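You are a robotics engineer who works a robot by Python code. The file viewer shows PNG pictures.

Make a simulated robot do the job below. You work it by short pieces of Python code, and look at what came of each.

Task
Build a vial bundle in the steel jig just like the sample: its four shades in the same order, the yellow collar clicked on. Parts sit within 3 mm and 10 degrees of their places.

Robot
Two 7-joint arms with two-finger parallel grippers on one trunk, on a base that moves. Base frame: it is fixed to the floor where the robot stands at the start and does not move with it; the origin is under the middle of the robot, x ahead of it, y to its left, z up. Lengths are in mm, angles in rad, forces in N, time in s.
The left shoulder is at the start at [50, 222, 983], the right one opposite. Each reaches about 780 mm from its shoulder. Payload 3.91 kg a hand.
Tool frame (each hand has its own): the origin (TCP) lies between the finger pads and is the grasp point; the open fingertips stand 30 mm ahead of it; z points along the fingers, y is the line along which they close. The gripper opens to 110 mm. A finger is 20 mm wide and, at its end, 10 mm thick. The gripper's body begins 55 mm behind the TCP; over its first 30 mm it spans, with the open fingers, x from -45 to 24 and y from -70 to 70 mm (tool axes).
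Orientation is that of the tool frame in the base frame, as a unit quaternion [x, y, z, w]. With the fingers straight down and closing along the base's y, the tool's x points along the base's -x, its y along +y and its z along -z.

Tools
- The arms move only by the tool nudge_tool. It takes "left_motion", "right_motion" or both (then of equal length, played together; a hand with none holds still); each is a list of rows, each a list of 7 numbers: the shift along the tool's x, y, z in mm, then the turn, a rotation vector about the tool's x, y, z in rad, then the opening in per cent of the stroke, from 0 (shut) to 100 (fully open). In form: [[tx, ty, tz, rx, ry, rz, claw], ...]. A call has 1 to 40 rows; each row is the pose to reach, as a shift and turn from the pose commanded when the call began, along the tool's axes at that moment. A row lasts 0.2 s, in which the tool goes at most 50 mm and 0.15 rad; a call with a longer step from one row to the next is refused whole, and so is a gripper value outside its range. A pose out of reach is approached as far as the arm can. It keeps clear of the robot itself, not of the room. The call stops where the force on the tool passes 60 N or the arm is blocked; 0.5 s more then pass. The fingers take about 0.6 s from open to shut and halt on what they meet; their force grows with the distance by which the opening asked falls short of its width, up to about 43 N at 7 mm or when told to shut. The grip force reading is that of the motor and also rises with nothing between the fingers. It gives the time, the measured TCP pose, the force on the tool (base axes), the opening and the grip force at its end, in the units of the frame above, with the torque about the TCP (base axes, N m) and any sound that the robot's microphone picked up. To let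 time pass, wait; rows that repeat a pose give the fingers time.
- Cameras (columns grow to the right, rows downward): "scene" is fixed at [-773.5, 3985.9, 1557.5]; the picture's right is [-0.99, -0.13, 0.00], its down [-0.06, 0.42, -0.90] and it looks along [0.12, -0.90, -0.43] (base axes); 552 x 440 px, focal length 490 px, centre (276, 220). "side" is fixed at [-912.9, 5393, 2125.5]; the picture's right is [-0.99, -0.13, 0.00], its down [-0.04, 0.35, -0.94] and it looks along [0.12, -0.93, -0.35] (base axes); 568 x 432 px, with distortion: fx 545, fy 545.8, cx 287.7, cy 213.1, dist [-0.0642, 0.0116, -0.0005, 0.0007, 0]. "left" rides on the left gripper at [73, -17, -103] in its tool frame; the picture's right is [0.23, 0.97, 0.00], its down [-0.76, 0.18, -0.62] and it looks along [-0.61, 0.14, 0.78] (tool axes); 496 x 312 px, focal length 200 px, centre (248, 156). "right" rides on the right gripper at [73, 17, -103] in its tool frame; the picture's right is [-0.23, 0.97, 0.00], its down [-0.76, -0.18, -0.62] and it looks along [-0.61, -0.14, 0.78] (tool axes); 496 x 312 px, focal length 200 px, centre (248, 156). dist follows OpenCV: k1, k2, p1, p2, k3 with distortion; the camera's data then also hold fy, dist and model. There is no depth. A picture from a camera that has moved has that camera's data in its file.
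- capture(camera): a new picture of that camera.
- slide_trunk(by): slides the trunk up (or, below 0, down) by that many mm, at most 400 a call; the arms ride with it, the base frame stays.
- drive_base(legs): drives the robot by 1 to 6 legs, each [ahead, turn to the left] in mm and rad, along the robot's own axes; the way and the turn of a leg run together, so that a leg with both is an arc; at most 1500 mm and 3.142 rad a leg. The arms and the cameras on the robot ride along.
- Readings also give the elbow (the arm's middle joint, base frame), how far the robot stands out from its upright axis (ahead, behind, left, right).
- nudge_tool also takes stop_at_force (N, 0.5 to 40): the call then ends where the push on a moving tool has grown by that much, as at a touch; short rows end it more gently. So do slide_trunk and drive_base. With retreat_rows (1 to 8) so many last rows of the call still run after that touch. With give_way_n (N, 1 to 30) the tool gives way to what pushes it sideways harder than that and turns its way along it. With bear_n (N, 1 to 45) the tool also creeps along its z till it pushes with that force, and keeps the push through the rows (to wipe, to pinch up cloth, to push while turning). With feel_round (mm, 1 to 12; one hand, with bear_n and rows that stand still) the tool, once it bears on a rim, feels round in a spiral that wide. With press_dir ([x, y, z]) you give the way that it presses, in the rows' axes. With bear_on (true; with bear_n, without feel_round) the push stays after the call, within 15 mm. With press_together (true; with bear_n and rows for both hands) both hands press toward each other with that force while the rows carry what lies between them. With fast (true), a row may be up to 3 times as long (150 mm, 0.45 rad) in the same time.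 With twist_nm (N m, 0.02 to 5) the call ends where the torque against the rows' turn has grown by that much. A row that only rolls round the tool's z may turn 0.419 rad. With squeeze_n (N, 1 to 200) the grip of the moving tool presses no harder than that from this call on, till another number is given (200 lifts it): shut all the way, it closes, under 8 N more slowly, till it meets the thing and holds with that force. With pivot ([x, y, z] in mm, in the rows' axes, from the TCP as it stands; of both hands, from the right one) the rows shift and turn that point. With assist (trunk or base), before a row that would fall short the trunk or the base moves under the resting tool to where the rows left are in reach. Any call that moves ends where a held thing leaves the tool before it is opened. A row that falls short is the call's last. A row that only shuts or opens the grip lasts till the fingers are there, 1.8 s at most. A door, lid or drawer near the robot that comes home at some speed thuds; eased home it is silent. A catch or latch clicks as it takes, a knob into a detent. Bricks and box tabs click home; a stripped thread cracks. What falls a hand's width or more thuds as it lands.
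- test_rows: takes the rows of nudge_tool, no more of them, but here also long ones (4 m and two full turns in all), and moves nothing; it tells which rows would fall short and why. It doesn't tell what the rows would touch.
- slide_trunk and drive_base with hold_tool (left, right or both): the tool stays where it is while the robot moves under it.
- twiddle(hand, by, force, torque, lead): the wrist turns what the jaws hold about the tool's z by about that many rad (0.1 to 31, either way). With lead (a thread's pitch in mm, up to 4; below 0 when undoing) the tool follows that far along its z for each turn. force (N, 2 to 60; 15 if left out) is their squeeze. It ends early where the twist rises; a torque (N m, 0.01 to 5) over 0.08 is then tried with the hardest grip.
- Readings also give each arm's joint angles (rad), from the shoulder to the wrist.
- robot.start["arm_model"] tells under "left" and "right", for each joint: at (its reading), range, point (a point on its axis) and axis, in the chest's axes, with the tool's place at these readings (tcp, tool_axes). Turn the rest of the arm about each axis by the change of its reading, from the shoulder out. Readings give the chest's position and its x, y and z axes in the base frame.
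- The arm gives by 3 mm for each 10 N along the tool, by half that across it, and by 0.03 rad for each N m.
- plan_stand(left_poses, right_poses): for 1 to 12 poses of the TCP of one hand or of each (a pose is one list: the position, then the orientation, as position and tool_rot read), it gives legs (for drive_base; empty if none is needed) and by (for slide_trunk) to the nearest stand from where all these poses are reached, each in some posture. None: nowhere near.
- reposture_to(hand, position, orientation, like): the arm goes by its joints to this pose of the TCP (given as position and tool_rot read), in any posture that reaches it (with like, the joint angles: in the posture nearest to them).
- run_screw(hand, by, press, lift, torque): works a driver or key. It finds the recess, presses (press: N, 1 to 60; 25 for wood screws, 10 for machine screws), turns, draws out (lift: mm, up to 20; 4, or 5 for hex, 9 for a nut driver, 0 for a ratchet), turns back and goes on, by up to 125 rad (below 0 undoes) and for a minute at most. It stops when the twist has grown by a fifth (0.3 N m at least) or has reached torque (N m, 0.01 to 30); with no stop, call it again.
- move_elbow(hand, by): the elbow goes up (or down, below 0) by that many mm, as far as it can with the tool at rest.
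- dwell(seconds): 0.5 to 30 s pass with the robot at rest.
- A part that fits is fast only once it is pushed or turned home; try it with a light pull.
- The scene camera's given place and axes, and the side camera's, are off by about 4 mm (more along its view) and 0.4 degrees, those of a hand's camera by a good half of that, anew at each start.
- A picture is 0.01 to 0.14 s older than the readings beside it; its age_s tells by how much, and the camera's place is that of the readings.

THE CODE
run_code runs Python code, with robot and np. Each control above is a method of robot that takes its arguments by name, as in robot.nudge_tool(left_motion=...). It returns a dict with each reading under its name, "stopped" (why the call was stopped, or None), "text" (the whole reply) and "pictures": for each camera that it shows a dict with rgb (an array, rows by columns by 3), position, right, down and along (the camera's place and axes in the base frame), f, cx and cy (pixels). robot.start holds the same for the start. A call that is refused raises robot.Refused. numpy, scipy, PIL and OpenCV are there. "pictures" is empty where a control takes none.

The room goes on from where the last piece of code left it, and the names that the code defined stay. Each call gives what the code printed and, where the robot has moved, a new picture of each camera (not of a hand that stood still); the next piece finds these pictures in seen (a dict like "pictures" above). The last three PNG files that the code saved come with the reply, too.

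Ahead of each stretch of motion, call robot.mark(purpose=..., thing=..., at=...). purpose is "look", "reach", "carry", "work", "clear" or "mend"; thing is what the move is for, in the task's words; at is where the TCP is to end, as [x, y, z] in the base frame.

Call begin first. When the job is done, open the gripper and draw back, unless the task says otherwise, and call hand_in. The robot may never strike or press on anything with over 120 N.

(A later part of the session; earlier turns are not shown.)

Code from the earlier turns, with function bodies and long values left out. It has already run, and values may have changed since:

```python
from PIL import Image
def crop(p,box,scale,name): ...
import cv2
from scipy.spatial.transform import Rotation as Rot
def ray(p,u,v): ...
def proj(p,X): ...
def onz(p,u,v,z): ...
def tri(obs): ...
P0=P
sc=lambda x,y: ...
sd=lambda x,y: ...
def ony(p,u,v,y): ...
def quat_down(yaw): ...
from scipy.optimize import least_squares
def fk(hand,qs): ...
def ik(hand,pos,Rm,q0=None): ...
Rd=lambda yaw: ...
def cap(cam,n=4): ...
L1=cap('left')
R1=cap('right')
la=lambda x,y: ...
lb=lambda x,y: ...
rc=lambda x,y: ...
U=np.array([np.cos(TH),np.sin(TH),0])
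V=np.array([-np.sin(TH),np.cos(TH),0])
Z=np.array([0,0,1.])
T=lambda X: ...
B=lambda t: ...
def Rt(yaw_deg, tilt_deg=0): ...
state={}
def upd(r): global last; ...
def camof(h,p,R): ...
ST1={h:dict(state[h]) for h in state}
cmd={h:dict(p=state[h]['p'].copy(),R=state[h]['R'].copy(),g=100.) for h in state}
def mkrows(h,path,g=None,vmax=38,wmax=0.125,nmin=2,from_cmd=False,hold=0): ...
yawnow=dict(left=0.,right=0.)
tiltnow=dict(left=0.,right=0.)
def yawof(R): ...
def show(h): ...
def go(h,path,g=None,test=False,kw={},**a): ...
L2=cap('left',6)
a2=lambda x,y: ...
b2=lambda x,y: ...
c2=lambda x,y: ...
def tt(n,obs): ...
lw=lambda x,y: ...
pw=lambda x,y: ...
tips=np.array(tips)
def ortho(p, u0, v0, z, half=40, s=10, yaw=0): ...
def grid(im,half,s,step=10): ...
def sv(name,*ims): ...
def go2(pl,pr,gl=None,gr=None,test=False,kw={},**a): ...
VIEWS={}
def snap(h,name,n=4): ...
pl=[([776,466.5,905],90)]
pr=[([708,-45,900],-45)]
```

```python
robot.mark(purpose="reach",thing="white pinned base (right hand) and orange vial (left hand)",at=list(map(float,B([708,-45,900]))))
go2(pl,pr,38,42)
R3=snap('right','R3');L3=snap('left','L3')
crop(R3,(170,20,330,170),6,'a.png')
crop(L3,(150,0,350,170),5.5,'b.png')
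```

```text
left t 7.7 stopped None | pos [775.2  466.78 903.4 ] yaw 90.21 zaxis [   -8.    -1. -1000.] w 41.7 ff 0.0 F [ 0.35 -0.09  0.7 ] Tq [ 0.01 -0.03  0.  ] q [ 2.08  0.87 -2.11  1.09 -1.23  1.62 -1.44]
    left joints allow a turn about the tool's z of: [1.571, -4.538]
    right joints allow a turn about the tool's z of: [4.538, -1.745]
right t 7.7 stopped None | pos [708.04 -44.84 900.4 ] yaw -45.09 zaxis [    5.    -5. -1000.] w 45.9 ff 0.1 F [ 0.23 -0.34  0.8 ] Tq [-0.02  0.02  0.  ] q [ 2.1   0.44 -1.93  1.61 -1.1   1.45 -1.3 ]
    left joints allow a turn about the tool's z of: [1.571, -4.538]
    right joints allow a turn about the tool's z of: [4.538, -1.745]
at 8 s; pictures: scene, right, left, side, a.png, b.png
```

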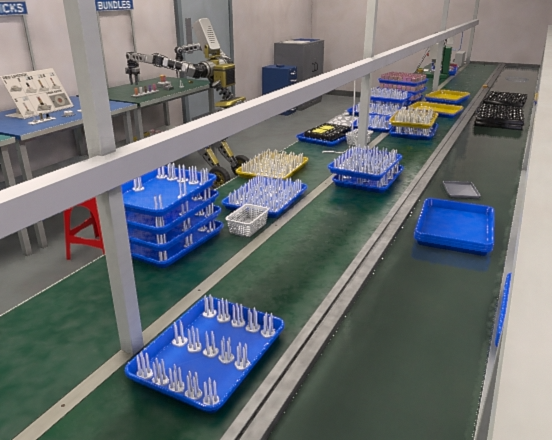

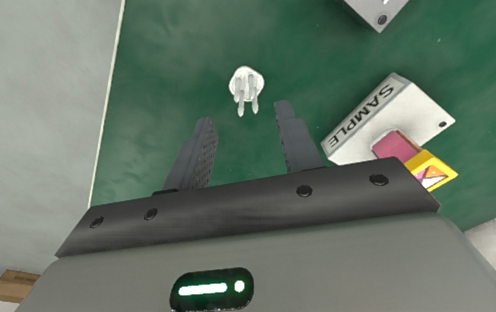

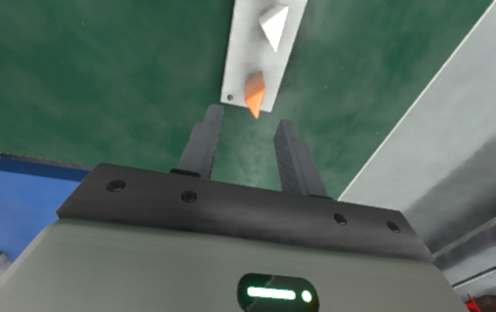

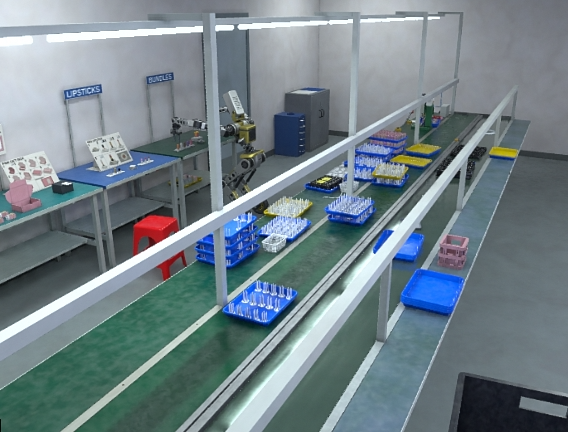

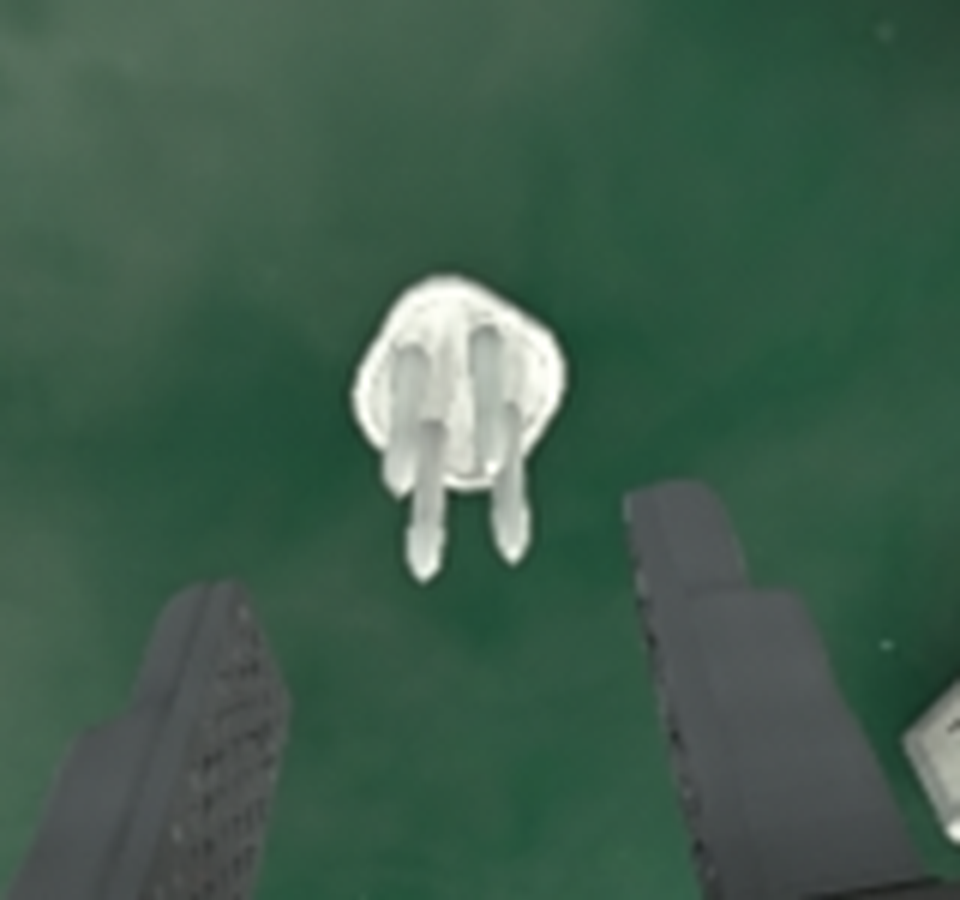

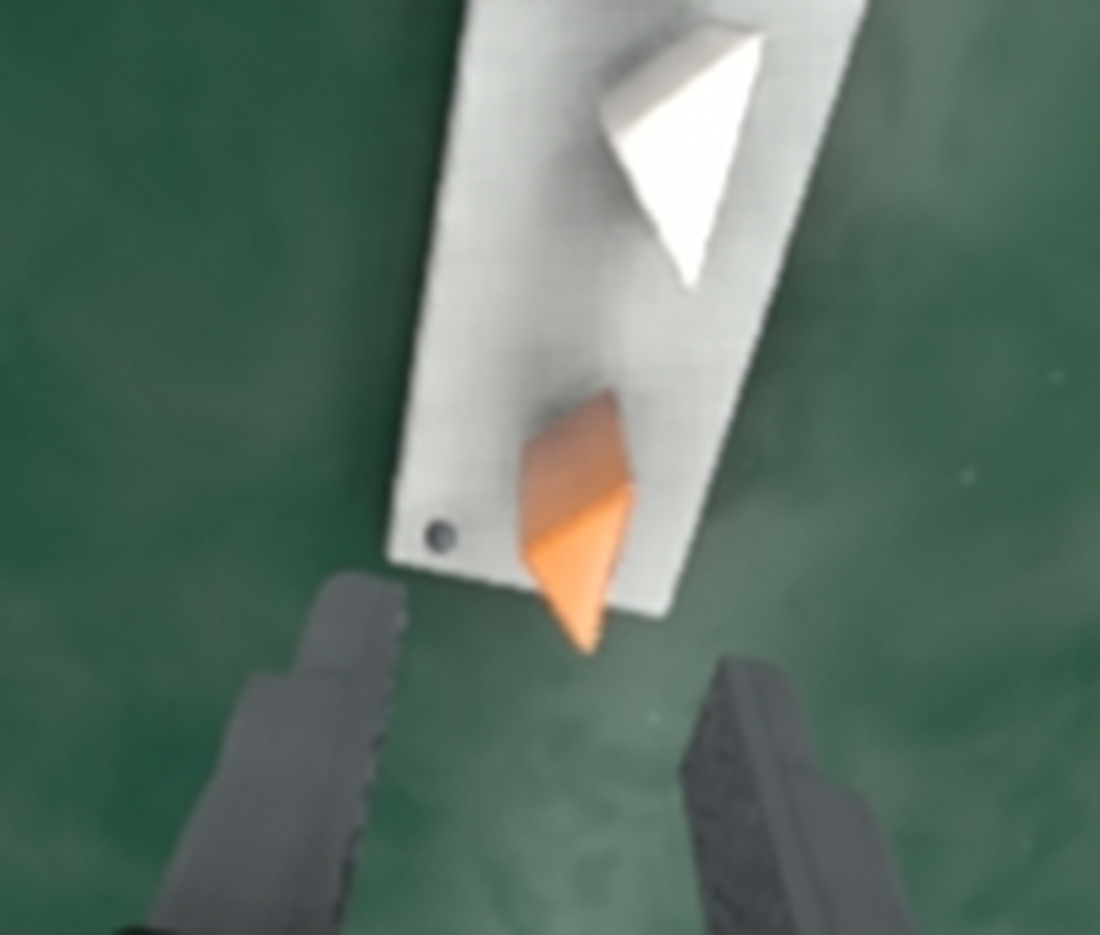

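```python
r3=lambda x,y:(R3,170+x/6,20+y/6)
l3=lambda x,y:(L3,150+x/5.5,y/5.5)
for p in (R3,L3):
    print(p['tR'].T@(p['position']-p['tp']))
# pin tips
for a in [(424,582),(514,564),(400,497),(492,475)]:
    print([T(onz(*r3(*a),z)) for z in (838,841)])
print('feet',[T(onz(*r3(*a),784)) for a in [(410,360),(484,340)]])
tt('A',[r3(424,582),lw(150,528),pw(135,556)])
tt('C',[r3(514,564),lw(297,695),pw(252,660)])
# orange
for a,b in zip([(632,485),(589,657),(526,552)],[(965,505),(1070,522),(995,558)]): tt('orange top',[l3(*a),lb(*b)]);print(T(onz(*l3(*a),841.7)))
tt('orange foot',[l3(612,388),c2(1119,435),lb(905,405)])
for a,b in zip([(767,35),(692,292),(613,140)],[(1114,492),(1245,522),(1116,577)]): tt('white top',[l3(*a),c2(*b)]);print(T(onz(*l3(*a),841.7)))
def toolcam(h):
    s=1 if h=='left' else -1
    return dict(position=np.array([73.4,-17.4*s,-102.7]),right=np.array([.2280*s,.9737,0]),down=np.array([-.7615,.1785*s,-.6231]),along=np.array([-.6067,.1421*s,.7821]),f=200.3,cx=248,cy=156)
def overlay(p,box,s,polys,name=None,cam=None):
    im=np.array(Image.fromarray(np.clip(p['rgb'],0,255).astype(np.uint8)).crop(box).resize((int((box[2]-box[0])*s),int((box[3]-box[1])*s)),Image.BICUBIC))
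    for P_,col in polys:
        uv=(proj(cam or p,np.array(P_,float))-box[:2])*s-.5
        if len(uv)==1: cv2.circle(im,tuple(np.round(uv[0]*16).astype(int)),48,col,1,cv2.LINE_AA,4)
        else: cv2.polylines(im,[np.round(uv*16).astype(np.int32)],len(uv)>2,col,1,cv2.LINE_AA,4)
    if name: Image.fromarray(im).save(name)
    return im
def fingers(w):
    o=[]
    for sg in(1,-1):
        o.append(([[x,sg*w/2,z] for x,z in[(-10,0),(-10,30),(10,30),(10,0)]],(255,255,0)))
        o.append(([[x,sg*y,30] for x,y in[(-10,w/2),(10,w/2),(10,w/2+10),(-10,w/2+10)]],(255,0,0)))
    return o
overlay(R3,(175,85,315,185),8,fingers(45.9),'a.png',toolcam('right'))
overlay(L3,(180,85,320,185),8,fingers(41.7),'b.png',toolcam('left'))
crop(R3,(350,100,470,210),9,'c.png')
```

```text
[  72.33   17.38 -103.33]
[  73.3   -15.58 -102.93]
[array([709.19, -58.41, 838.  ]), array([708.46, -57.  , 841.  ])]
[array([719.21, -48.65, 838.  ]), array([718.3 , -47.42, 841.  ])]
[array([699.26, -48.42, 838.  ]), array([698.71, -47.19, 841.  ])]
[array([708.84, -38.55, 838.  ]), array([708.11, -37.5 , 841.  ])]
feet [array([697.84, -46.99, 784.  ]), array([707.26, -37.04, 784.  ])]
A [707.73 -55.9  841.57] [array([-0.1, -1. ]), array([-0.5,  0.4]), array([ 0. , -0.1])]
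C [718.85 -46.62 840.14] [array([ 1. , -0.8]), array([-0.6, -0.2]), array([-0.2, -0.1])]
orange top [765.24 445.39 845.03] [array([-0.8, -2.3]), array([ 1. , -0.1])]
[763.51 448.18 841.7 ]
orange top [763.54 474.56 846.41] [array([-0.2, -0.7]), array([ 0.4, -0. ])]
[762.35 477.61 841.7 ]
orange top [777.65 458.44 849.69] [array([-0.2, -0.5]), array([ 0.2, -0. ])]
[776.69 462.12 841.7 ]
orange foot [765.94 447.3  793.92] [array([-1.9, -0.7]), array([ 2.2, -1.5]), array([-0.4,  0.2])]
white top [765.67 391.63 844.34] [array([-2.8, -2.2]), array([ 2.2, -1.2])]
[763.07 392.25 841.7 ]
white top [765.41 419.82 844.71] [array([-2.2, -1.6]), array([ 2., -1.])]
[763.02 420.97 841.7 ]
white top [780.13 405.91 845.55] [array([-2.2, -1.5]), array([ 1.5, -0.9])]
[778.17 406.71 841.7 ]
at 8 s; pictures: a.png, b.png, c.png
```

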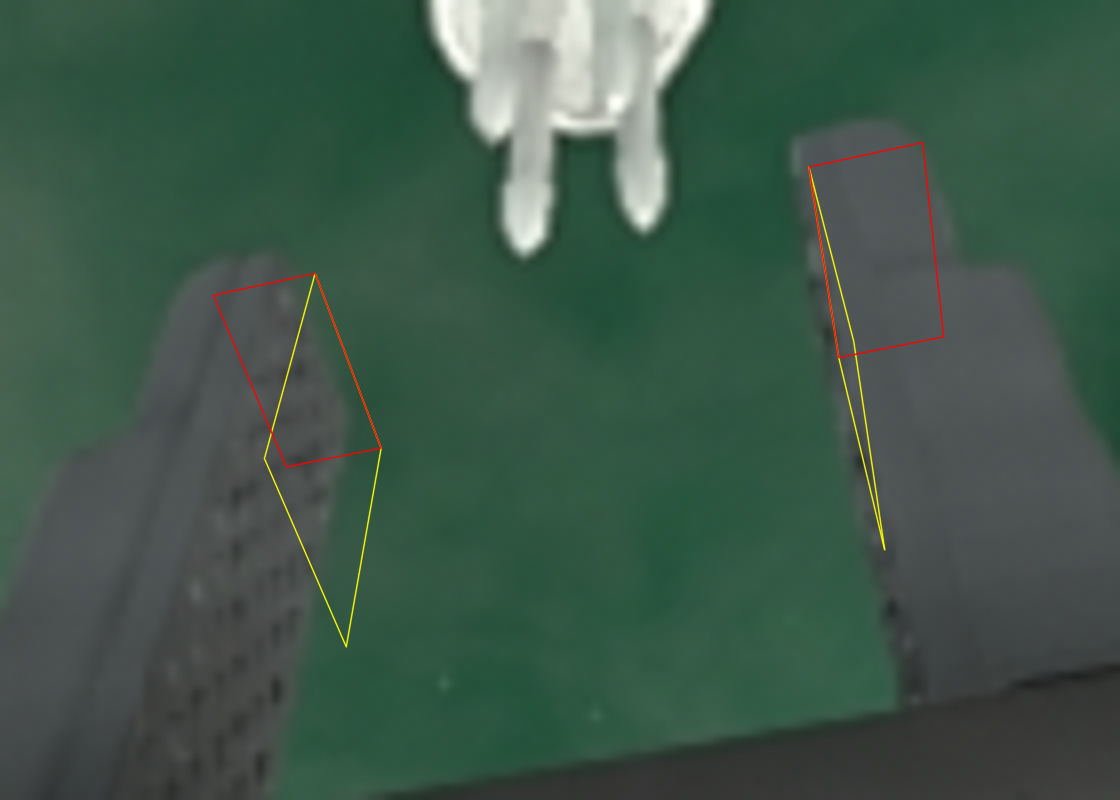

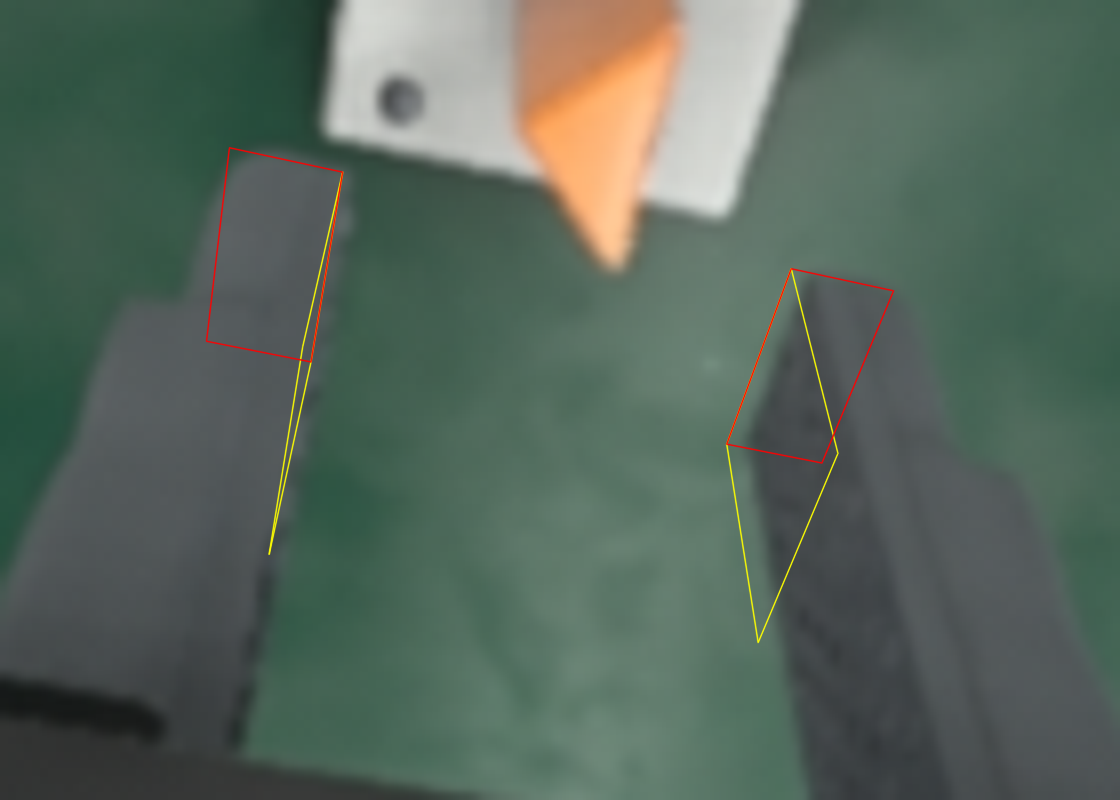

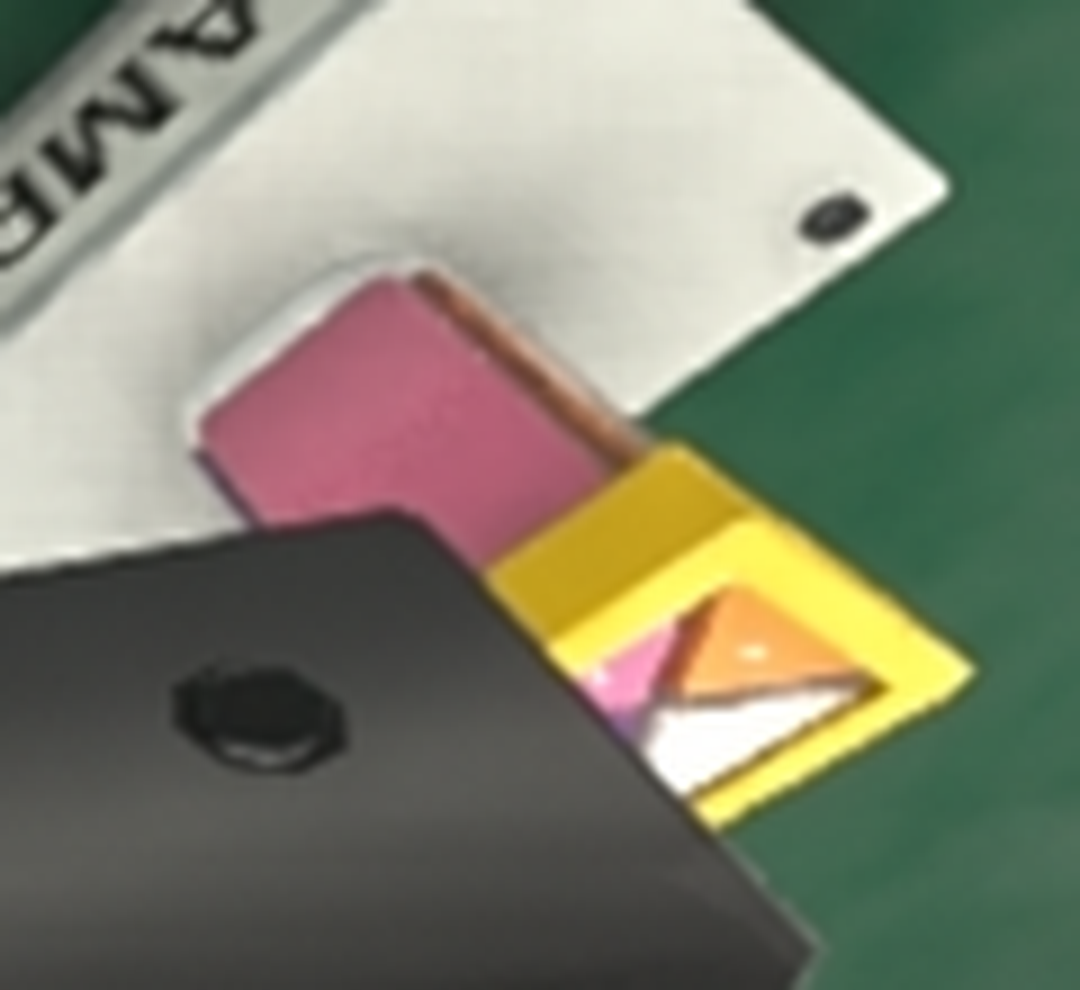

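```python
for nm,h in(('L0','left'),('R0','right')):
    p=dict(P0[h]);p['rgb']=np.asarray(p['rgb'],float);p['hand']=h;p['tp']=np.array(robot.start[h+'_position']);p['tR']=Rot.from_quat(robot.start[h+'_tool_rot']).as_matrix();VIEWS[nm]=p
def blob(p,uv,rad,dark=True):
    g=np.asarray(p['rgb'],float).mean(2);uv=np.array(uv,float)
    yy,xx=np.mgrid[:g.shape[0],:g.shape[1]]+.5
    for it in range(5):
        d=np.hypot(xx-uv[0],yy-uv[1]);m=d<rad
        ring=(d>=rad-.7)&(d<rad+.7);bg=np.median(g[ring])
        w=(bg-g) if dark else (g-bg)
        w=np.clip(w-0.25*w[m].max(),0,None);w=np.minimum(w,0.5*w[m].max())*m
        uv=np.array([(w*xx).sum(),(w*yy).sum()])/w.sum()
    return uv
OBS=[] # (view, feature, uv, sigma)
def ob(view,f,uv,s=0.35): 
    global OBS
    OBS=[o for o in OBS if not(o[0]==view and o[1]==f)]; OBS.append((view,f,np.array(uv[-2:],float),s))
def obb(view,f,uv,rad,dark=True,s=0.15):
    c=blob(VIEWS[view],uv[-2:],rad,dark);ob(view,f,c,s);return c-np.array(uv[-2:])
for f,a,b in zip(['S1','S2','S3','S4'],[(641,352),(834,395),(810,567),(632,529)],[(860,160),(1004,129),(967,246),(837,272)]):
    print(obb('L1',f,la(*a),2.8),obb('R1',f,rc(*b),3))
for f,b in zip(['S2','S3','S4'],[(883,125),(742,705),(262,585)]): print(obb('L2',f,b2(*b),4.5))
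print(obb('R3','S4',(382,19.5),7))
print(obb('L1','D1',lb(147,327),2.3),obb('R1','D1',rc(1178,229),3),obb('L2','D1',c2(81,314),3.5),obb('L3','D2',l3(440,536),4.3))
print(obb('L1','K1',la(527,870),2.2),obb('R3','K1',(350+835/9,100+218/9),5))
for f,a,b in zip(['pk1','pk2','pk3'],[(212,358),(312,368),(250,412)],[(285,295),(440,332),(322,394)]): ob('L1',f,lb(*a),.5);ob('L2',f,c2(*b),.4)
for f,a,b in zip(['pu1','pu2','pu3'],[(418,395),(512,405),(446,448)],[(582,364),(728,402),(602,457)]): ob('L1',f,lb(*a),.5);ob('L2',f,c2(*b),.4)
for f,a,b in zip(['or1','or2','or3'],[(632,485),(589,657),(526,552)],[(965,505),(1070,522),(995,558)]): ob('L3',f,l3(*a));ob('L1',f,lb(*b),.5)
for f,a,b in zip(['wh1','wh2','wh3'],[(767,35),(692,292),(613,140)],[(1114,492),(1245,522),(1116,577)]): ob('L3',f,l3(*a));ob('L2',f,c2(*b),.4)
ob('L3','orf',l3(612,388));ob('L2','orf',c2(1119,435),.5);ob('L1','orf',lb(905,405),.5)
ob('L1','pkf',lb(203,258));ob('L2','pkf',c2(187,199));ob('R1','pkf',rc(1230,174))
ob('L3','rc1',l3(387,559));ob('L2','rc1',c2(1135,603));ob('L3','rc2',l3(667,617));ob('L1','rc2',lb(1077,355),.5)
ob('R3','tA',r3(424,582));ob('L1','tA',lw(150,528),.6);ob('L0','tA',pw(135,556),.6)
ob('R3','tC',r3(514,564));ob('L1','tC',lw(297,695),.6);ob('L0','tC',pw(252,660),.6)
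r3c=lambda x,y:(R3,350+x/9,100+y/9)
ob('R3','sc1',r3c(976,670));ob('L2','sc1',a2(633,805));ob('R3','sc2',r3c(752,513));ob('L2','sc2',a2(607,537))
print(obb('R3','sdo',r3c(753,652),2,False,.25),obb('L2','sdo',a2(535,656),2,False,.25))
ob('R3','kc',r3c(951,187));ob('L1','kc',la(562,893),.5)
ob('R1','tc',(106.5,84),.6);ob('R0','tc',(76.5,125),.6)
# fingertip inner corners (tool frame), near side x=+10 and far side x=-10
FOBS=[('right',45.9,-1,-10,(175+348/8,85+415/8)),('right',45.9,-1,10,(175+283/8,85+250/8)),('right',45.9,1,10,(175+792/8,85+138/8)),
      ('left',41.7,1,-10,(180+750/8,85+432/8)),('left',41.7,1,10,(180+812/8,85+272/8)),('left',41.7,-1,10,(180+347/8,85+165/8))]
def camRt(c): return np.array([c['right'],c['down'],c['along']]).T
def orth(M):
    u,_,vt=np.linalg.svd(M);return u@vt
NOM={h:(toolcam(h)['position'],orth(camRt(toolcam(h)))) for h in('left','right')}
def toolpose(p):
    c0,Rc=NOM[p['hand']]
    Rb=orth(camRt(p))@Rc.T;R=orth(Rb+p['tR'])
    return (p['tp']+np.array(p['position'])-R@c0)/2,R
def mkcam(pos,R): return dict(position=pos,right=R[:,0],down=R[:,1],along=R[:,2],f=200.3,cx=248,cy=156)
FEAT={};MOUNT={h:np.zeros(6) for h in NOM};VD={}
def mountcam(h,m=None):
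    m=MOUNT[h] if m is None else m
    return NOM[h][0]+m[:3],Rot.from_rotvec(m[3:]/1000).as_matrix()@NOM[h][1]
def viewtool(name,d=None):
    d=VD.get(name,np.zeros(6)) if d is None else d
    p,R=VIEWS[name].setdefault('tool',toolpose(VIEWS[name]))
    return p+d[:3],Rot.from_rotvec(d[3:]/1000).as_matrix()@R
def viewcam(name,d=None,m=None):
    p,R=viewtool(name,d);c,Rc=mountcam(VIEWS[name]['hand'],m)
    o=mkcam(p+R@c,R@Rc);o['rgb']=VIEWS[name]['rgb'];return o
EXTRA=[]
def BA(verbose=True):
    cnt={}
    for o in OBS:cnt.setdefault(o[1],[]).append(o)
    fs=[f for f in cnt if len(cnt[f])>1 or f in FEAT];vs=sorted({o[0] for o in OBS})
    for f in fs:
        if f not in FEAT: FEAT[f]=T(tri([(viewcam(o[0]),*o[2]) for o in cnt[f]])[0])
    x0=np.r_[MOUNT['left'],MOUNT['right'],np.concatenate([VD.get(v,np.zeros(6)) for v in vs]),np.concatenate([FEAT[f] for f in fs]),0,0]
    def unpack(x):
        m=dict(left=x[:6],right=x[6:12]);d={v:x[12+6*i:18+6*i] for i,v in enumerate(vs)};k=12+6*len(vs)
        return m,d,{f:x[k+3*i:k+3*i+3] for i,f in enumerate(fs)}
    def res(x):
        m,d,F=unpack(x);r=[]
        cams={v:viewcam(v,d[v],m[VIEWS[v]['hand']]) for v in vs}
        for o in OBS:
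            if o[1] in F: r+=list((proj(cams[o[0]],B(F[o[1]]))-o[2])/o[3])
        for h in m: r+=list(m[h][:3]/1.8)+list(m[h][3:]/3.5)
        for v in vs:
            k=2.0 if v[1:]=='0' else 1
            r+=list(d[v][:3]/0.5/k)+list(d[v][3:]/1.2/k)
        for h,w,sg,xx,uv in FOBS:
            r+=list((proj(mkcam(*mountcam(h,m[h])),[xx,sg*(w/2+x[-1]),30+x[-2]])-uv)/.6)
        r+=[x[-1]/.6,x[-2]/1.]
        zs=[F[f][2] for f in('S1','S2','S3','S4')];r+=list((np.array(zs)-np.mean(zs))/.1)
        zs=[F[f][2] for f in F if f[:2] in('pk','pu','or','wh') and f[2] in'123'];r+=list((np.array(zs)-np.mean(zs))/.2)
        for e in EXTRA: r+=list(e(F))
        return np.array(r)
    s=least_squares(res,x0,loss='soft_l1',f_scale=1.5)
    m,d,F=unpack(s.x);MOUNT.update(m);VD.update(d);FEAT.update(F)
    if verbose:
        C=np.sqrt(np.diag(np.linalg.pinv(s.jac.T@s.jac)))
        print('cost',s.cost,len(s.fun)-len(s.x),'finger',s.x[-2:]);print('mount',m,C[:12])
        for v in vs:print(v,T(d[v][:3]),d[v][3:])
        for f in fs:print(f,F[f],[ (o[0],*np.round(proj(viewcam(o[0]),B(F[f]))-o[2],1).tolist()) for o in cnt[f]] if verbose>1 else '')
BA(2)
```

```text
[0.12 0.2 ] [ 0.19 -0.02]
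[0.27 0.15] [0.09 0.15]
[-0.15  0.6 ] [0.35 0.6 ]
[0.05 0.68] [0.08 0.08]
[-0.07  0.42]
[0.05 0.17]
[0.02 0.41]
[0.54 0.57]
[0.17 0.13] [ 0.23 -0.1 ] [0.13 0.18] [-0.02  0.1 ]
[ 0.14 -0.02] [-0.12  0.19]
[-0.08  0.15] [-0.25  0.14]
cost 34.61347243939537 75 finger [0.94 1.05]
mount {'left': array([ 0.42, -1.61, -1.37,  0.67, -0.43, -2.78]), 'right': array([-1.5 ,  2.19, -1.64,  1.79, -2.87,  0.68])} [0.59 0.42 1.16 2.06 2.19 1.67 0.71 0.5  1.23 2.44 2.69 1.91]
L0 [-0.21 -0.17 -0.15] [ 0.22  0.61 -0.77]
L1 [ 0.18  0.18 -0.03] [-0.27 -0.58  0.16]
L2 [-0.29 -0.26  0.13] [0.2  0.57 0.22]
L3 [ 0.18  0.01 -0.04] [ 0.07 -0.09  0.18]
R0 [-0.08 -0.28  0.2 ] [-0.88  0.21 -0.48]
R1 [0.31 0.04 0.09] [-0.03 -0.55 -0.29]
R3 [-0.32  0.14 -0.17] [0.2  0.34 0.2 ]
S1 [719.36  63.21 805.92] [('L1', -0.0, -0.0), ('R1', 0.0, 0.0)]
S2 [719.11 117.49 805.9 ] [('L1', -0.1, 0.2), ('R1', 0.0, 0.0), ('L2', 0.0, -0.1)]
S3 [773.49 117.91 805.95] [('L1', 0.3, -0.2), ('R1', -0.0, -0.2), ('L2', -0.1, 0.2)]
S4 [773.87  63.89 805.92] [('L1', 0.1, -0.2), ('R1', 0.0, 0.2), ('L2', -0.0, -0.0), ('R3', 0.0, 0.0)]
D1 [795.13 219.75 791.3 ] [('L1', 0.0, 0.1), ('R1', -0.0, 0.0), ('L2', 0.0, -0.1)]
K1 [905.58  37.2  816.26] [('L1', -0.1, 0.1), ('R3', -0.0, -0.1)]
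pk1 [768.59 226.35 844.75] [('L1', -0.4, -0.8), ('L2', 0.1, 0.2)]
pk2 [767.91 254.48 844.75] [('L1', 0.2, 0.4), ('L2', -0.1, -0.1)]
pk3 [782.66 241.8  844.75] [('L1', -0.1, -0.5), ('L2', 0.0, 0.1)]
pu1 [767.59 281.86 844.73] [('L1', -0.7, -0.5), ('L2', 0.2, 0.2)]
pu2 [767.33 310.25 844.75] [('L1', 0.2, 0.8), ('L2', -0.1, -0.2)]
pu3 [781.76 296.68 844.75] [('L1', -0.1, -0.3), ('L2', 0.0, 0.1)]
or1 [766.32 446.93 844.74] [('L3', -0.0, -0.1), ('L1', 1.3, 0.1)]
or2 [765.04 476.09 844.75] [('L3', -0.0, -0.0), ('L1', 0.1, -0.0)]
or3 [779.3  460.89 844.77] [('L3', -0.1, 0.1), ('L1', -0.3, -0.9)]
wh1 [766.1  391.68 844.69] [('L3', -0.1, -0.1), ('L2', 0.5, 0.0)]
wh2 [765.84 420.1  844.72] [('L3', 0.0, -0.0), ('L2', 0.1, 0.2)]
wh3 [780.81 406.15 844.83] [('L3', 0.1, 0.2), ('L2', -0.8, -0.1)]
orf [766.35 447.38 793.64] [('L3', -0.2, -0.1), ('L2', 0.4, -0.5), ('L1', -0.4, 0.1)]
pkf [768.75 228.   793.48] [('L1', -0.2, 0.2), ('L2', -0.0, 0.1), ('R1', 0.0, -0.4)]
rc1 [801.48 490.3  793.33] [('L3', 0.2, 0.1), ('L2', -0.1, 0.2)]
rc2 [740.77 491.7  788.31] [('L3', 0.0, 0.1), ('L1', -0.3, -0.0)]
tA [711.26 -58.45 838.93] [('R3', -0.1, -0.0), ('L1', 0.1, 0.9), ('L0', 0.1, -0.1)]
tC [721.68 -48.84 838.17] [('R3', 0.1, -0.1), ('L1', -0.2, -0.1), ('L0', -0.2, -0.1)]
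sc1 [898.99  12.09 874.61] [('R3', -0.0, 0.1), ('L2', 0.1, -0.1)]
sc2 [857.43  11.53 875.6 ] [('R3', 0.0, -0.1), ('L2', -0.1, 0.1)]
sdo [877.94   1.5  874.37] [('R3', -0.0, 0.1), ('L2', 0.1, -0.1)]
kc [918.55  47.44 811.67] [('R3', -0.0, -0.1), ('L1', -0.3, 0.4)]
tc [ 583.73 -459.85  780.58] [('R1', 0.2, -0.1), ('R0', -0.2, 0.0)]
at 8 s; pictures: none, as the robot has not moved
```

```python
def rot2(a): a=np.radians(a);return np.array([[np.cos(a),-np.sin(a)],[np.sin(a),np.cos(a)]])
def circ(c,r,z,n=24): return [B([c[0]+r*np.cos(a),c[1]+r*np.sin(a),z]) for a in np.linspace(0,2*np.pi,n,endpoint=False)]
def squircle(c,hw,z,yaw=0,e=4,n=48):
    o=[]
    for a in np.linspace(0,2*np.pi,n,endpoint=False):
        d=np.array([np.cos(a),np.sin(a)]);d=d*hw/(np.abs(d)**e).sum()**(1/e);o.append(B([*(np.array(c)+rot2(yaw)@d),z]))
    return o
def basemodel(c,z0,yaw=0,hp=5,H=59,rp=9.9,hw=17.5):
    o=[(squircle(c,hw,z0,yaw),(255,0,0)),(squircle(c,hw,z0+hp,yaw),(255,128,0))]
    for k in range(4):
        q=np.array(c)+rot2(yaw+90*k)@[rp,0]
        o+=[(circ(q,2.8,z0+hp),(0,0,255)),(circ(q,2.8,z0+H-6),(0,0,255)),([B([*q,z0+H])],(255,0,255))]
    return o
c=viewcam('R3')
for z in (838,841,844): 
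    tp=np.array([T(onz(c,*r3(*a)[1:],z)) for a in [(424,582),(514,564),(400,497),(492,475)]]);print(z,tp.mean(0),tp[:,:2].ravel())
for z in (784,787,790): print('feet',z,[T(onz(c,*r3(*a)[1:],z)) for a in [(410,362),(485,341)]])
M=basemodel((709.8,-46.9),782,0,5,60)
sv('a.png',overlay(c,(222,60,272,122),14,M),overlay(c,(222,60,272,122),14,[]))
sv('b.png',overlay(viewcam('L1'),(110,40,152,80),14,M),overlay(viewcam('L0'),(30,108,72,148),14,M))
```

```text
838 [711.53 -48.83 838.  ] [711.59 -58.84 721.71 -48.99 701.57 -48.72 711.24 -38.77]
841 [710.79 -47.59 841.  ] [710.85 -57.41 720.79 -47.74 701.02 -47.48 710.51 -37.71]
844 [710.06 -46.34 844.  ] [710.12 -55.99 719.87 -46.5  700.46 -46.24 709.78 -36.64]
feet 784 [array([700.3 , -47.64, 784.  ]), array([709.86, -37.38, 784.  ])]
feet 787 [array([699.9 , -46.72, 787.  ]), array([709.33, -36.59, 787.  ])]
feet 790 [array([699.5 , -45.79, 790.  ]), array([708.79, -35.81, 790.  ])]
at 8 s; pictures: a.png, b.png
```

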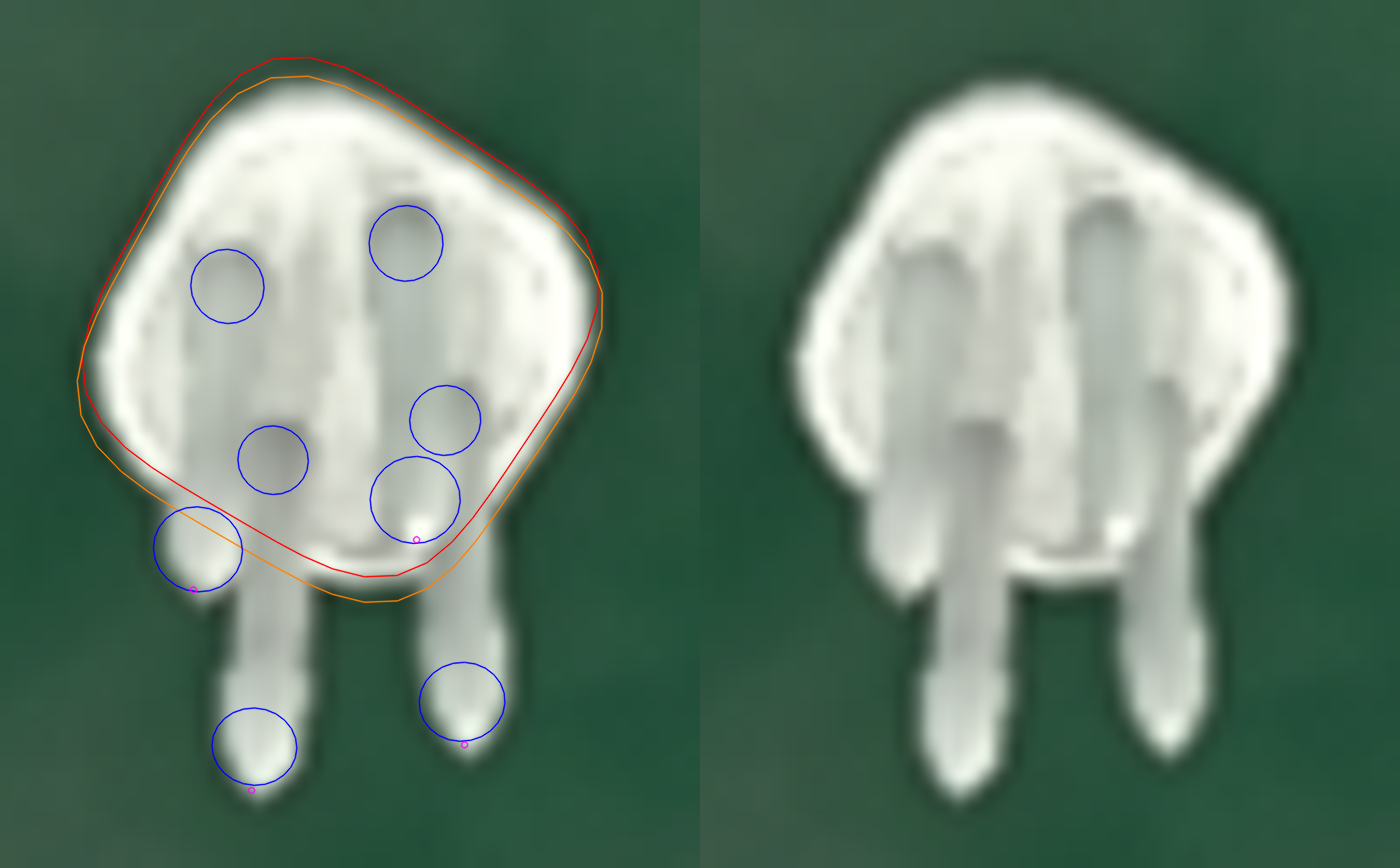

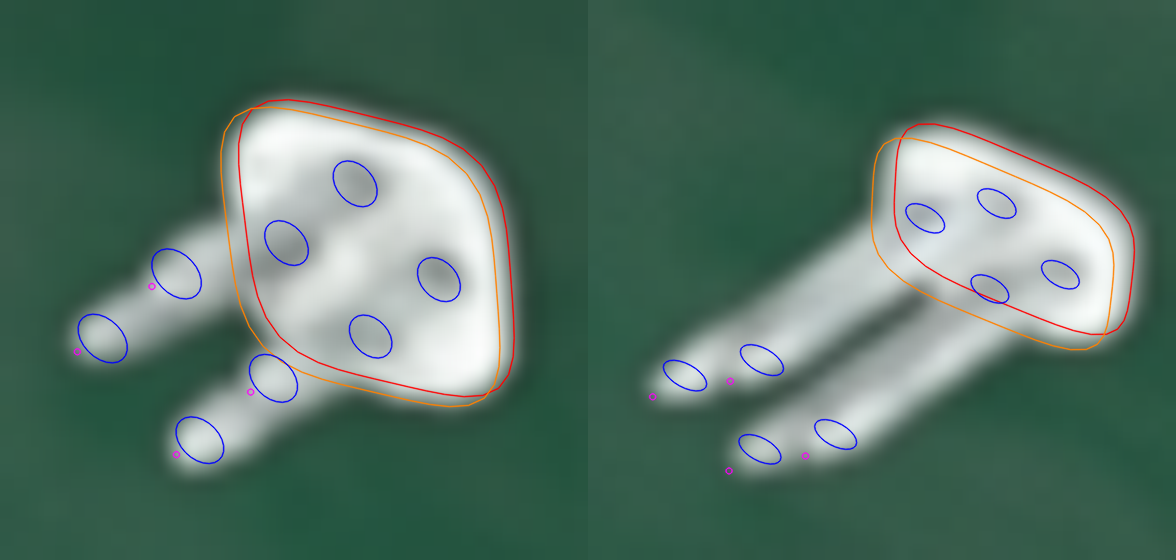

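```python
def grip(h,g,n=1,**kw):
    r=robot.nudge_tool(**{h+'_motion':[[0,0,0,0,0,0,float(g)]]*n},**kw);upd(r);cmd[h]['g']=g;show(h);return r
robot.mark(purpose="reach",thing="white pinned base",at=list(map(float,B([710.2,-46.9,839]))))
go('right',[([710.2,-46.9,839],-44.6)],g=29,vmax=25,from_cmd=True)
R4=snap('right','R4')
M=basemodel((710.1,-46.8),782,0.4,5,59.5,hw=16.8)
overlay(viewcam('R4'),(205,80,305,180),9,M,'a.png');
```

```text
right t 9.1 stopped None | pos [709.85 -46.31 838.3 ] yaw -44.52 zaxis [    5.    -5. -1000.] w 32.4 ff 0.0 F [0.27 0.42 1.  ] Tq [ 0.04  0.01 -0.03] q [ 2.01  0.44 -2.    1.66 -1.19  1.32 -1.28]
    right joints allow a turn about the tool's z of: [4.538, -1.745]
at 9 s; pictures: scene, right, side, a.png
```

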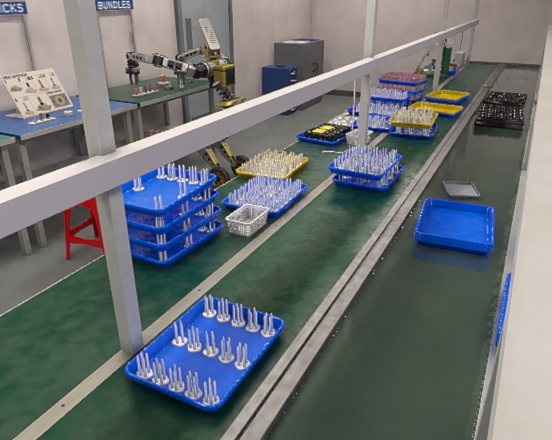

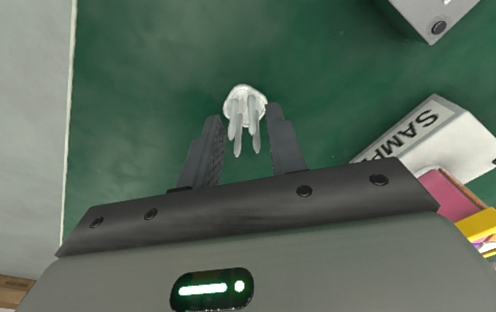

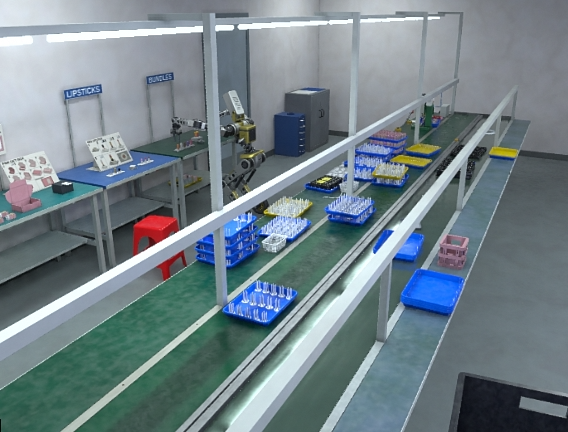

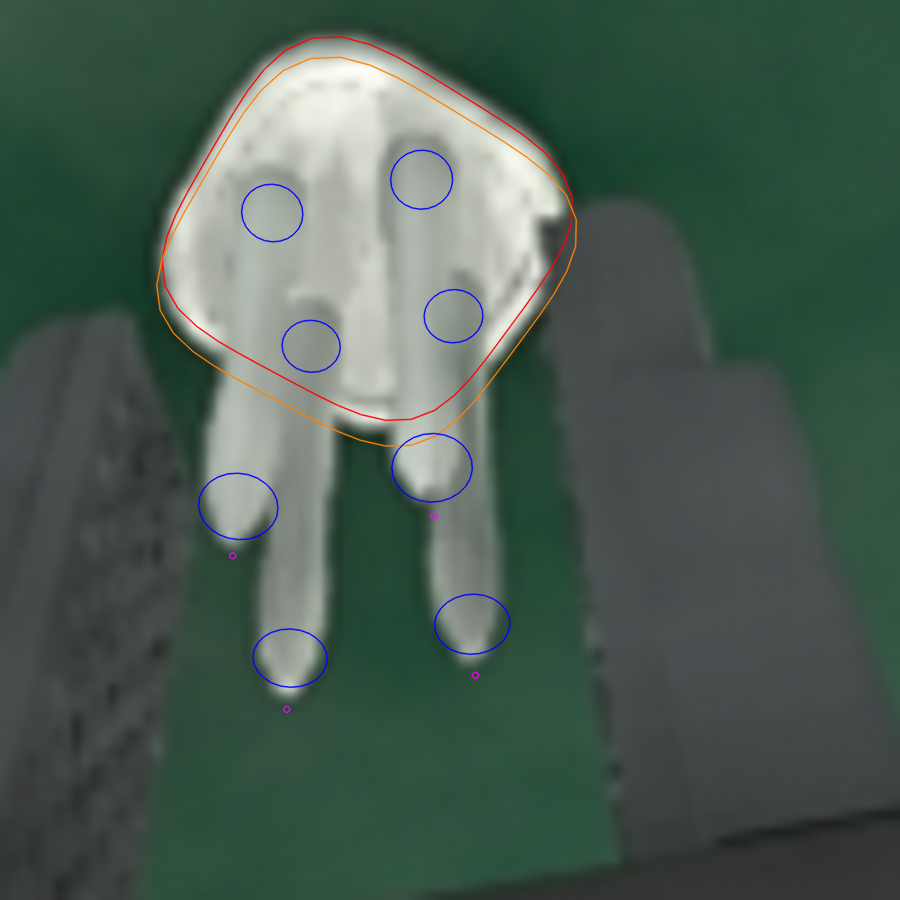

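```python
r4=lambda x,y:(205+x/9,80+y/9)
ob('R4','tA',r4(288,696));ob('R4','tC',r4(470,661));ob('R4','tB',r4(232,548));ob('R3','tB',r3(400,497))
print(obb('R4','S4',(439,27.5),9))
BA(1)
robot.mark(purpose="reach",thing="white pinned base",at=list(map(float,state['right']['p'])))
grip('right',0,squeeze_n=15)
R5=snap('right','R5')
overlay(viewcam('R5'),(205,80,305,180),9,M,'a.png');
```

```text
[0.01 0.63]
cost 35.597603016303154 82 finger [0.94 1.04]
mount {'left': array([ 0.31, -1.64, -1.28,  0.08,  0.22, -2.31]), 'right': array([-1.62,  2.22, -1.73,  1.84, -2.11,  0.69])} [0.57 0.41 1.14 1.92 2.11 1.6  0.63 0.46 1.2  2.27 2.44 1.88]
L0 [-0.37 -0.17 -0.34] [ 0.75  1.16 -1.03]
L1 [ 0.2   0.17 -0.02] [-0.32 -0.65  0.12]
L2 [-0.39 -0.26  0.12] [0.18 0.64 0.27]
L3 [ 0.19  0.03 -0.03] [ 0.09 -0.08  0.19]
R0 [-0.07 -0.27  0.19] [-0.84  0.2  -0.46]
R1 [0.28 0.08 0.1 ] [ 0.05 -0.58 -0.31]
R3 [-0.53  0.19 -0.27] [0.23 0.45 0.27]
R4 [ 0.28 -0.1   0.13] [-0.02 -0.01 -0.06]
S1 [719.19  63.33 805.8 ] 
S2 [718.95 117.6  805.79] 
S3 [773.33 118.   805.84] 
S4 [773.66  63.99 805.8 ] 
D1 [794.99 219.85 791.19] 
K1 [905.17  37.28 816.25] 
pk1 [768.47 226.35 844.82] 
pk2 [767.8  254.46 844.83] 
pk3 [782.53 241.77 844.83] 
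pu1 [767.5  281.84 844.81] 
pu2 [767.25 310.23 844.83] 
pu3 [781.66 296.65 844.82] 
or1 [766.31 446.91 844.82] 
or2 [765.05 476.03 844.83] 
or3 [779.28 460.84 844.85] 
wh1 [766.07 391.71 844.76] 
wh2 [765.82 420.11 844.8 ] 
wh3 [780.77 406.16 844.9 ] 
orf [766.31 447.32 793.82] 
pkf [768.62 228.11 793.39] 
rc1 [801.41 490.1  793.59] 
rc2 [740.79 491.6  788.47] 
tA [711.7  -59.29 836.78] 
tC [722.14 -49.77 835.71] 
sc1 [898.66  12.16 874.52] 
sc2 [857.16  11.6  875.51] 
sdo [877.63   1.58 874.28] 
kc [918.12  47.51 811.65] 
tc [ 583.51 -459.78  780.63] 
tB [701.16 -48.52 838.4 ] 
right t 10.6 stopped None | pos [709.91 -46.18 838.5 ] yaw -44.52 zaxis [    5.    -5. -1000.] w 18.4 ff 12.9 F [-0.69 -0.15 -0.4 ] Tq [ 0.02 -0.    0.02] q [ 2.01  0.44 -2.    1.66 -1.19  1.32 -1.28]
    right joints allow a turn about the tool's z of: [4.538, -1.745]
at 11 s; pictures: scene, right, side, a.png
```

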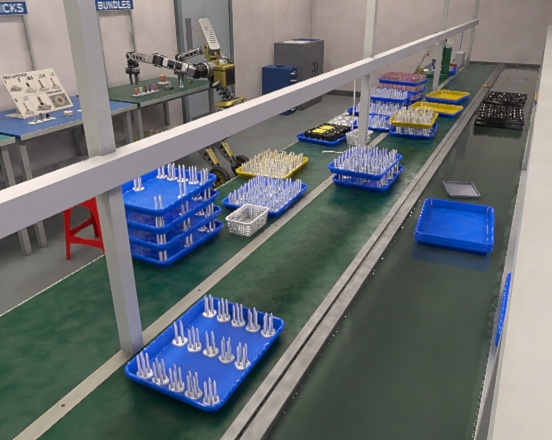

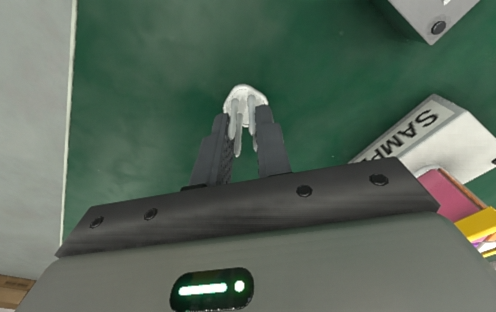

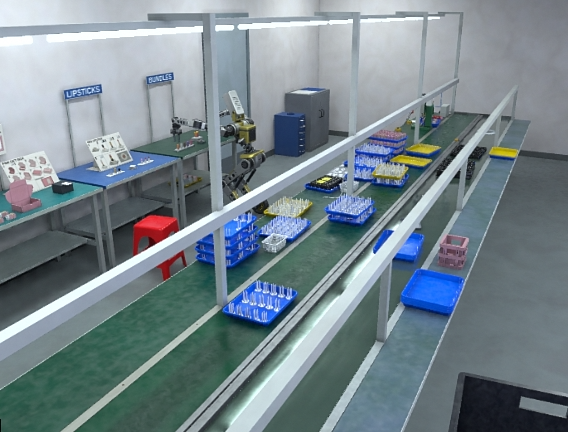

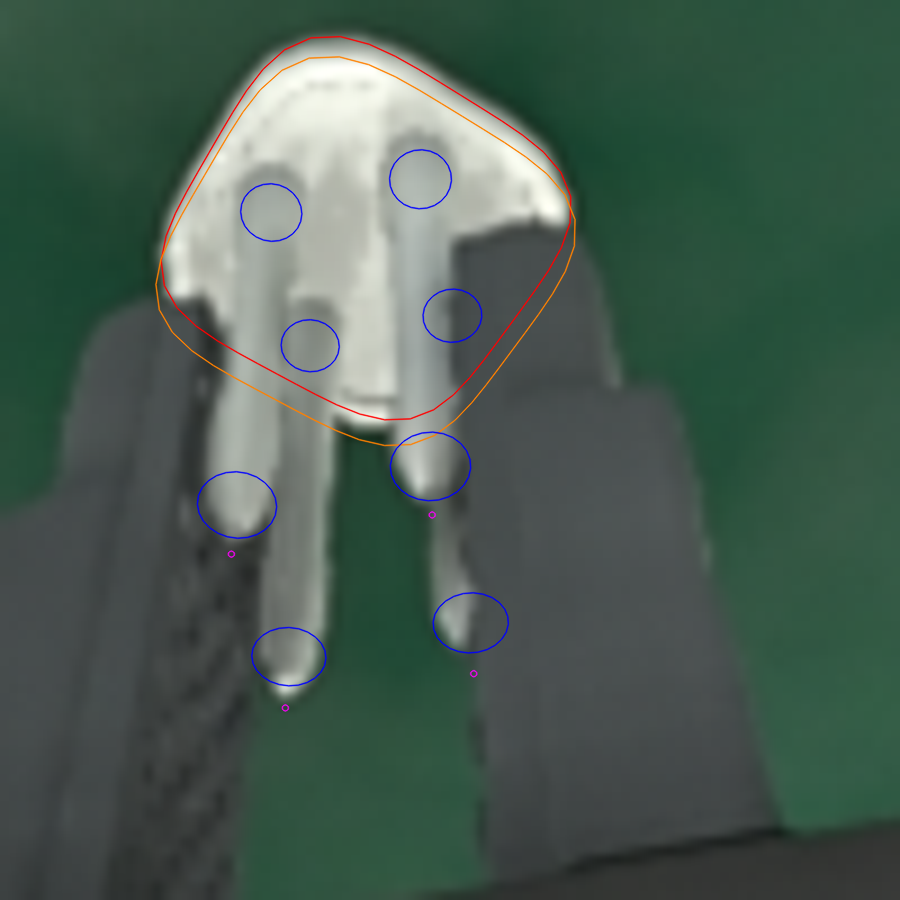

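```python
robot.mark(purpose="carry",thing="white pinned base to the steel jig",at=list(map(float,B([746.0,91.3,874]))))
go('right',[([711,-42,872],-44.6),([738,60,888],-44.8),([746.0,91.3,874],-45)],from_cmd=True,vmax=32)
R6=snap('right','R6')
def jigmodel(c=(746.3,90.7),z=804.5):
    sq=lambda hw,z:[B([c[0]+a*hw,c[1]+b*hw,z]) for a,b in[(1,1),(1,-1),(-1,-1),(-1,1)]]
    return [(sq(35,z),(255,255,0)),(sq(18.5,z),(255,0,0)),(sq(21,z),(255,128,0))]+[([B(FEAT[f])],(255,0,255)) for f in('S1','S2','S3','S4')]
sv('a.png',overlay(viewcam('R6'),(175,35,315,175),7,jigmodel()))
crop(R6,(175,35,315,175),7,'b.png')
```

```text
right t 12.4 stopped None | pos [745.42  92.21 874.  ] yaw -45.09 zaxis [    5.    -5. -1000.] w 18.3 ff 11.9 F [-0.95 -0.03  0.2 ] Tq [ 0.01  0.   -0.05] q [ 1.94 -0.04 -1.89  1.1  -1.09  1.46 -1.31]
    right joints allow a turn about the tool's z of: [4.538, -1.745]
at 12 s; pictures: scene, right, side, a.png, b.png
```

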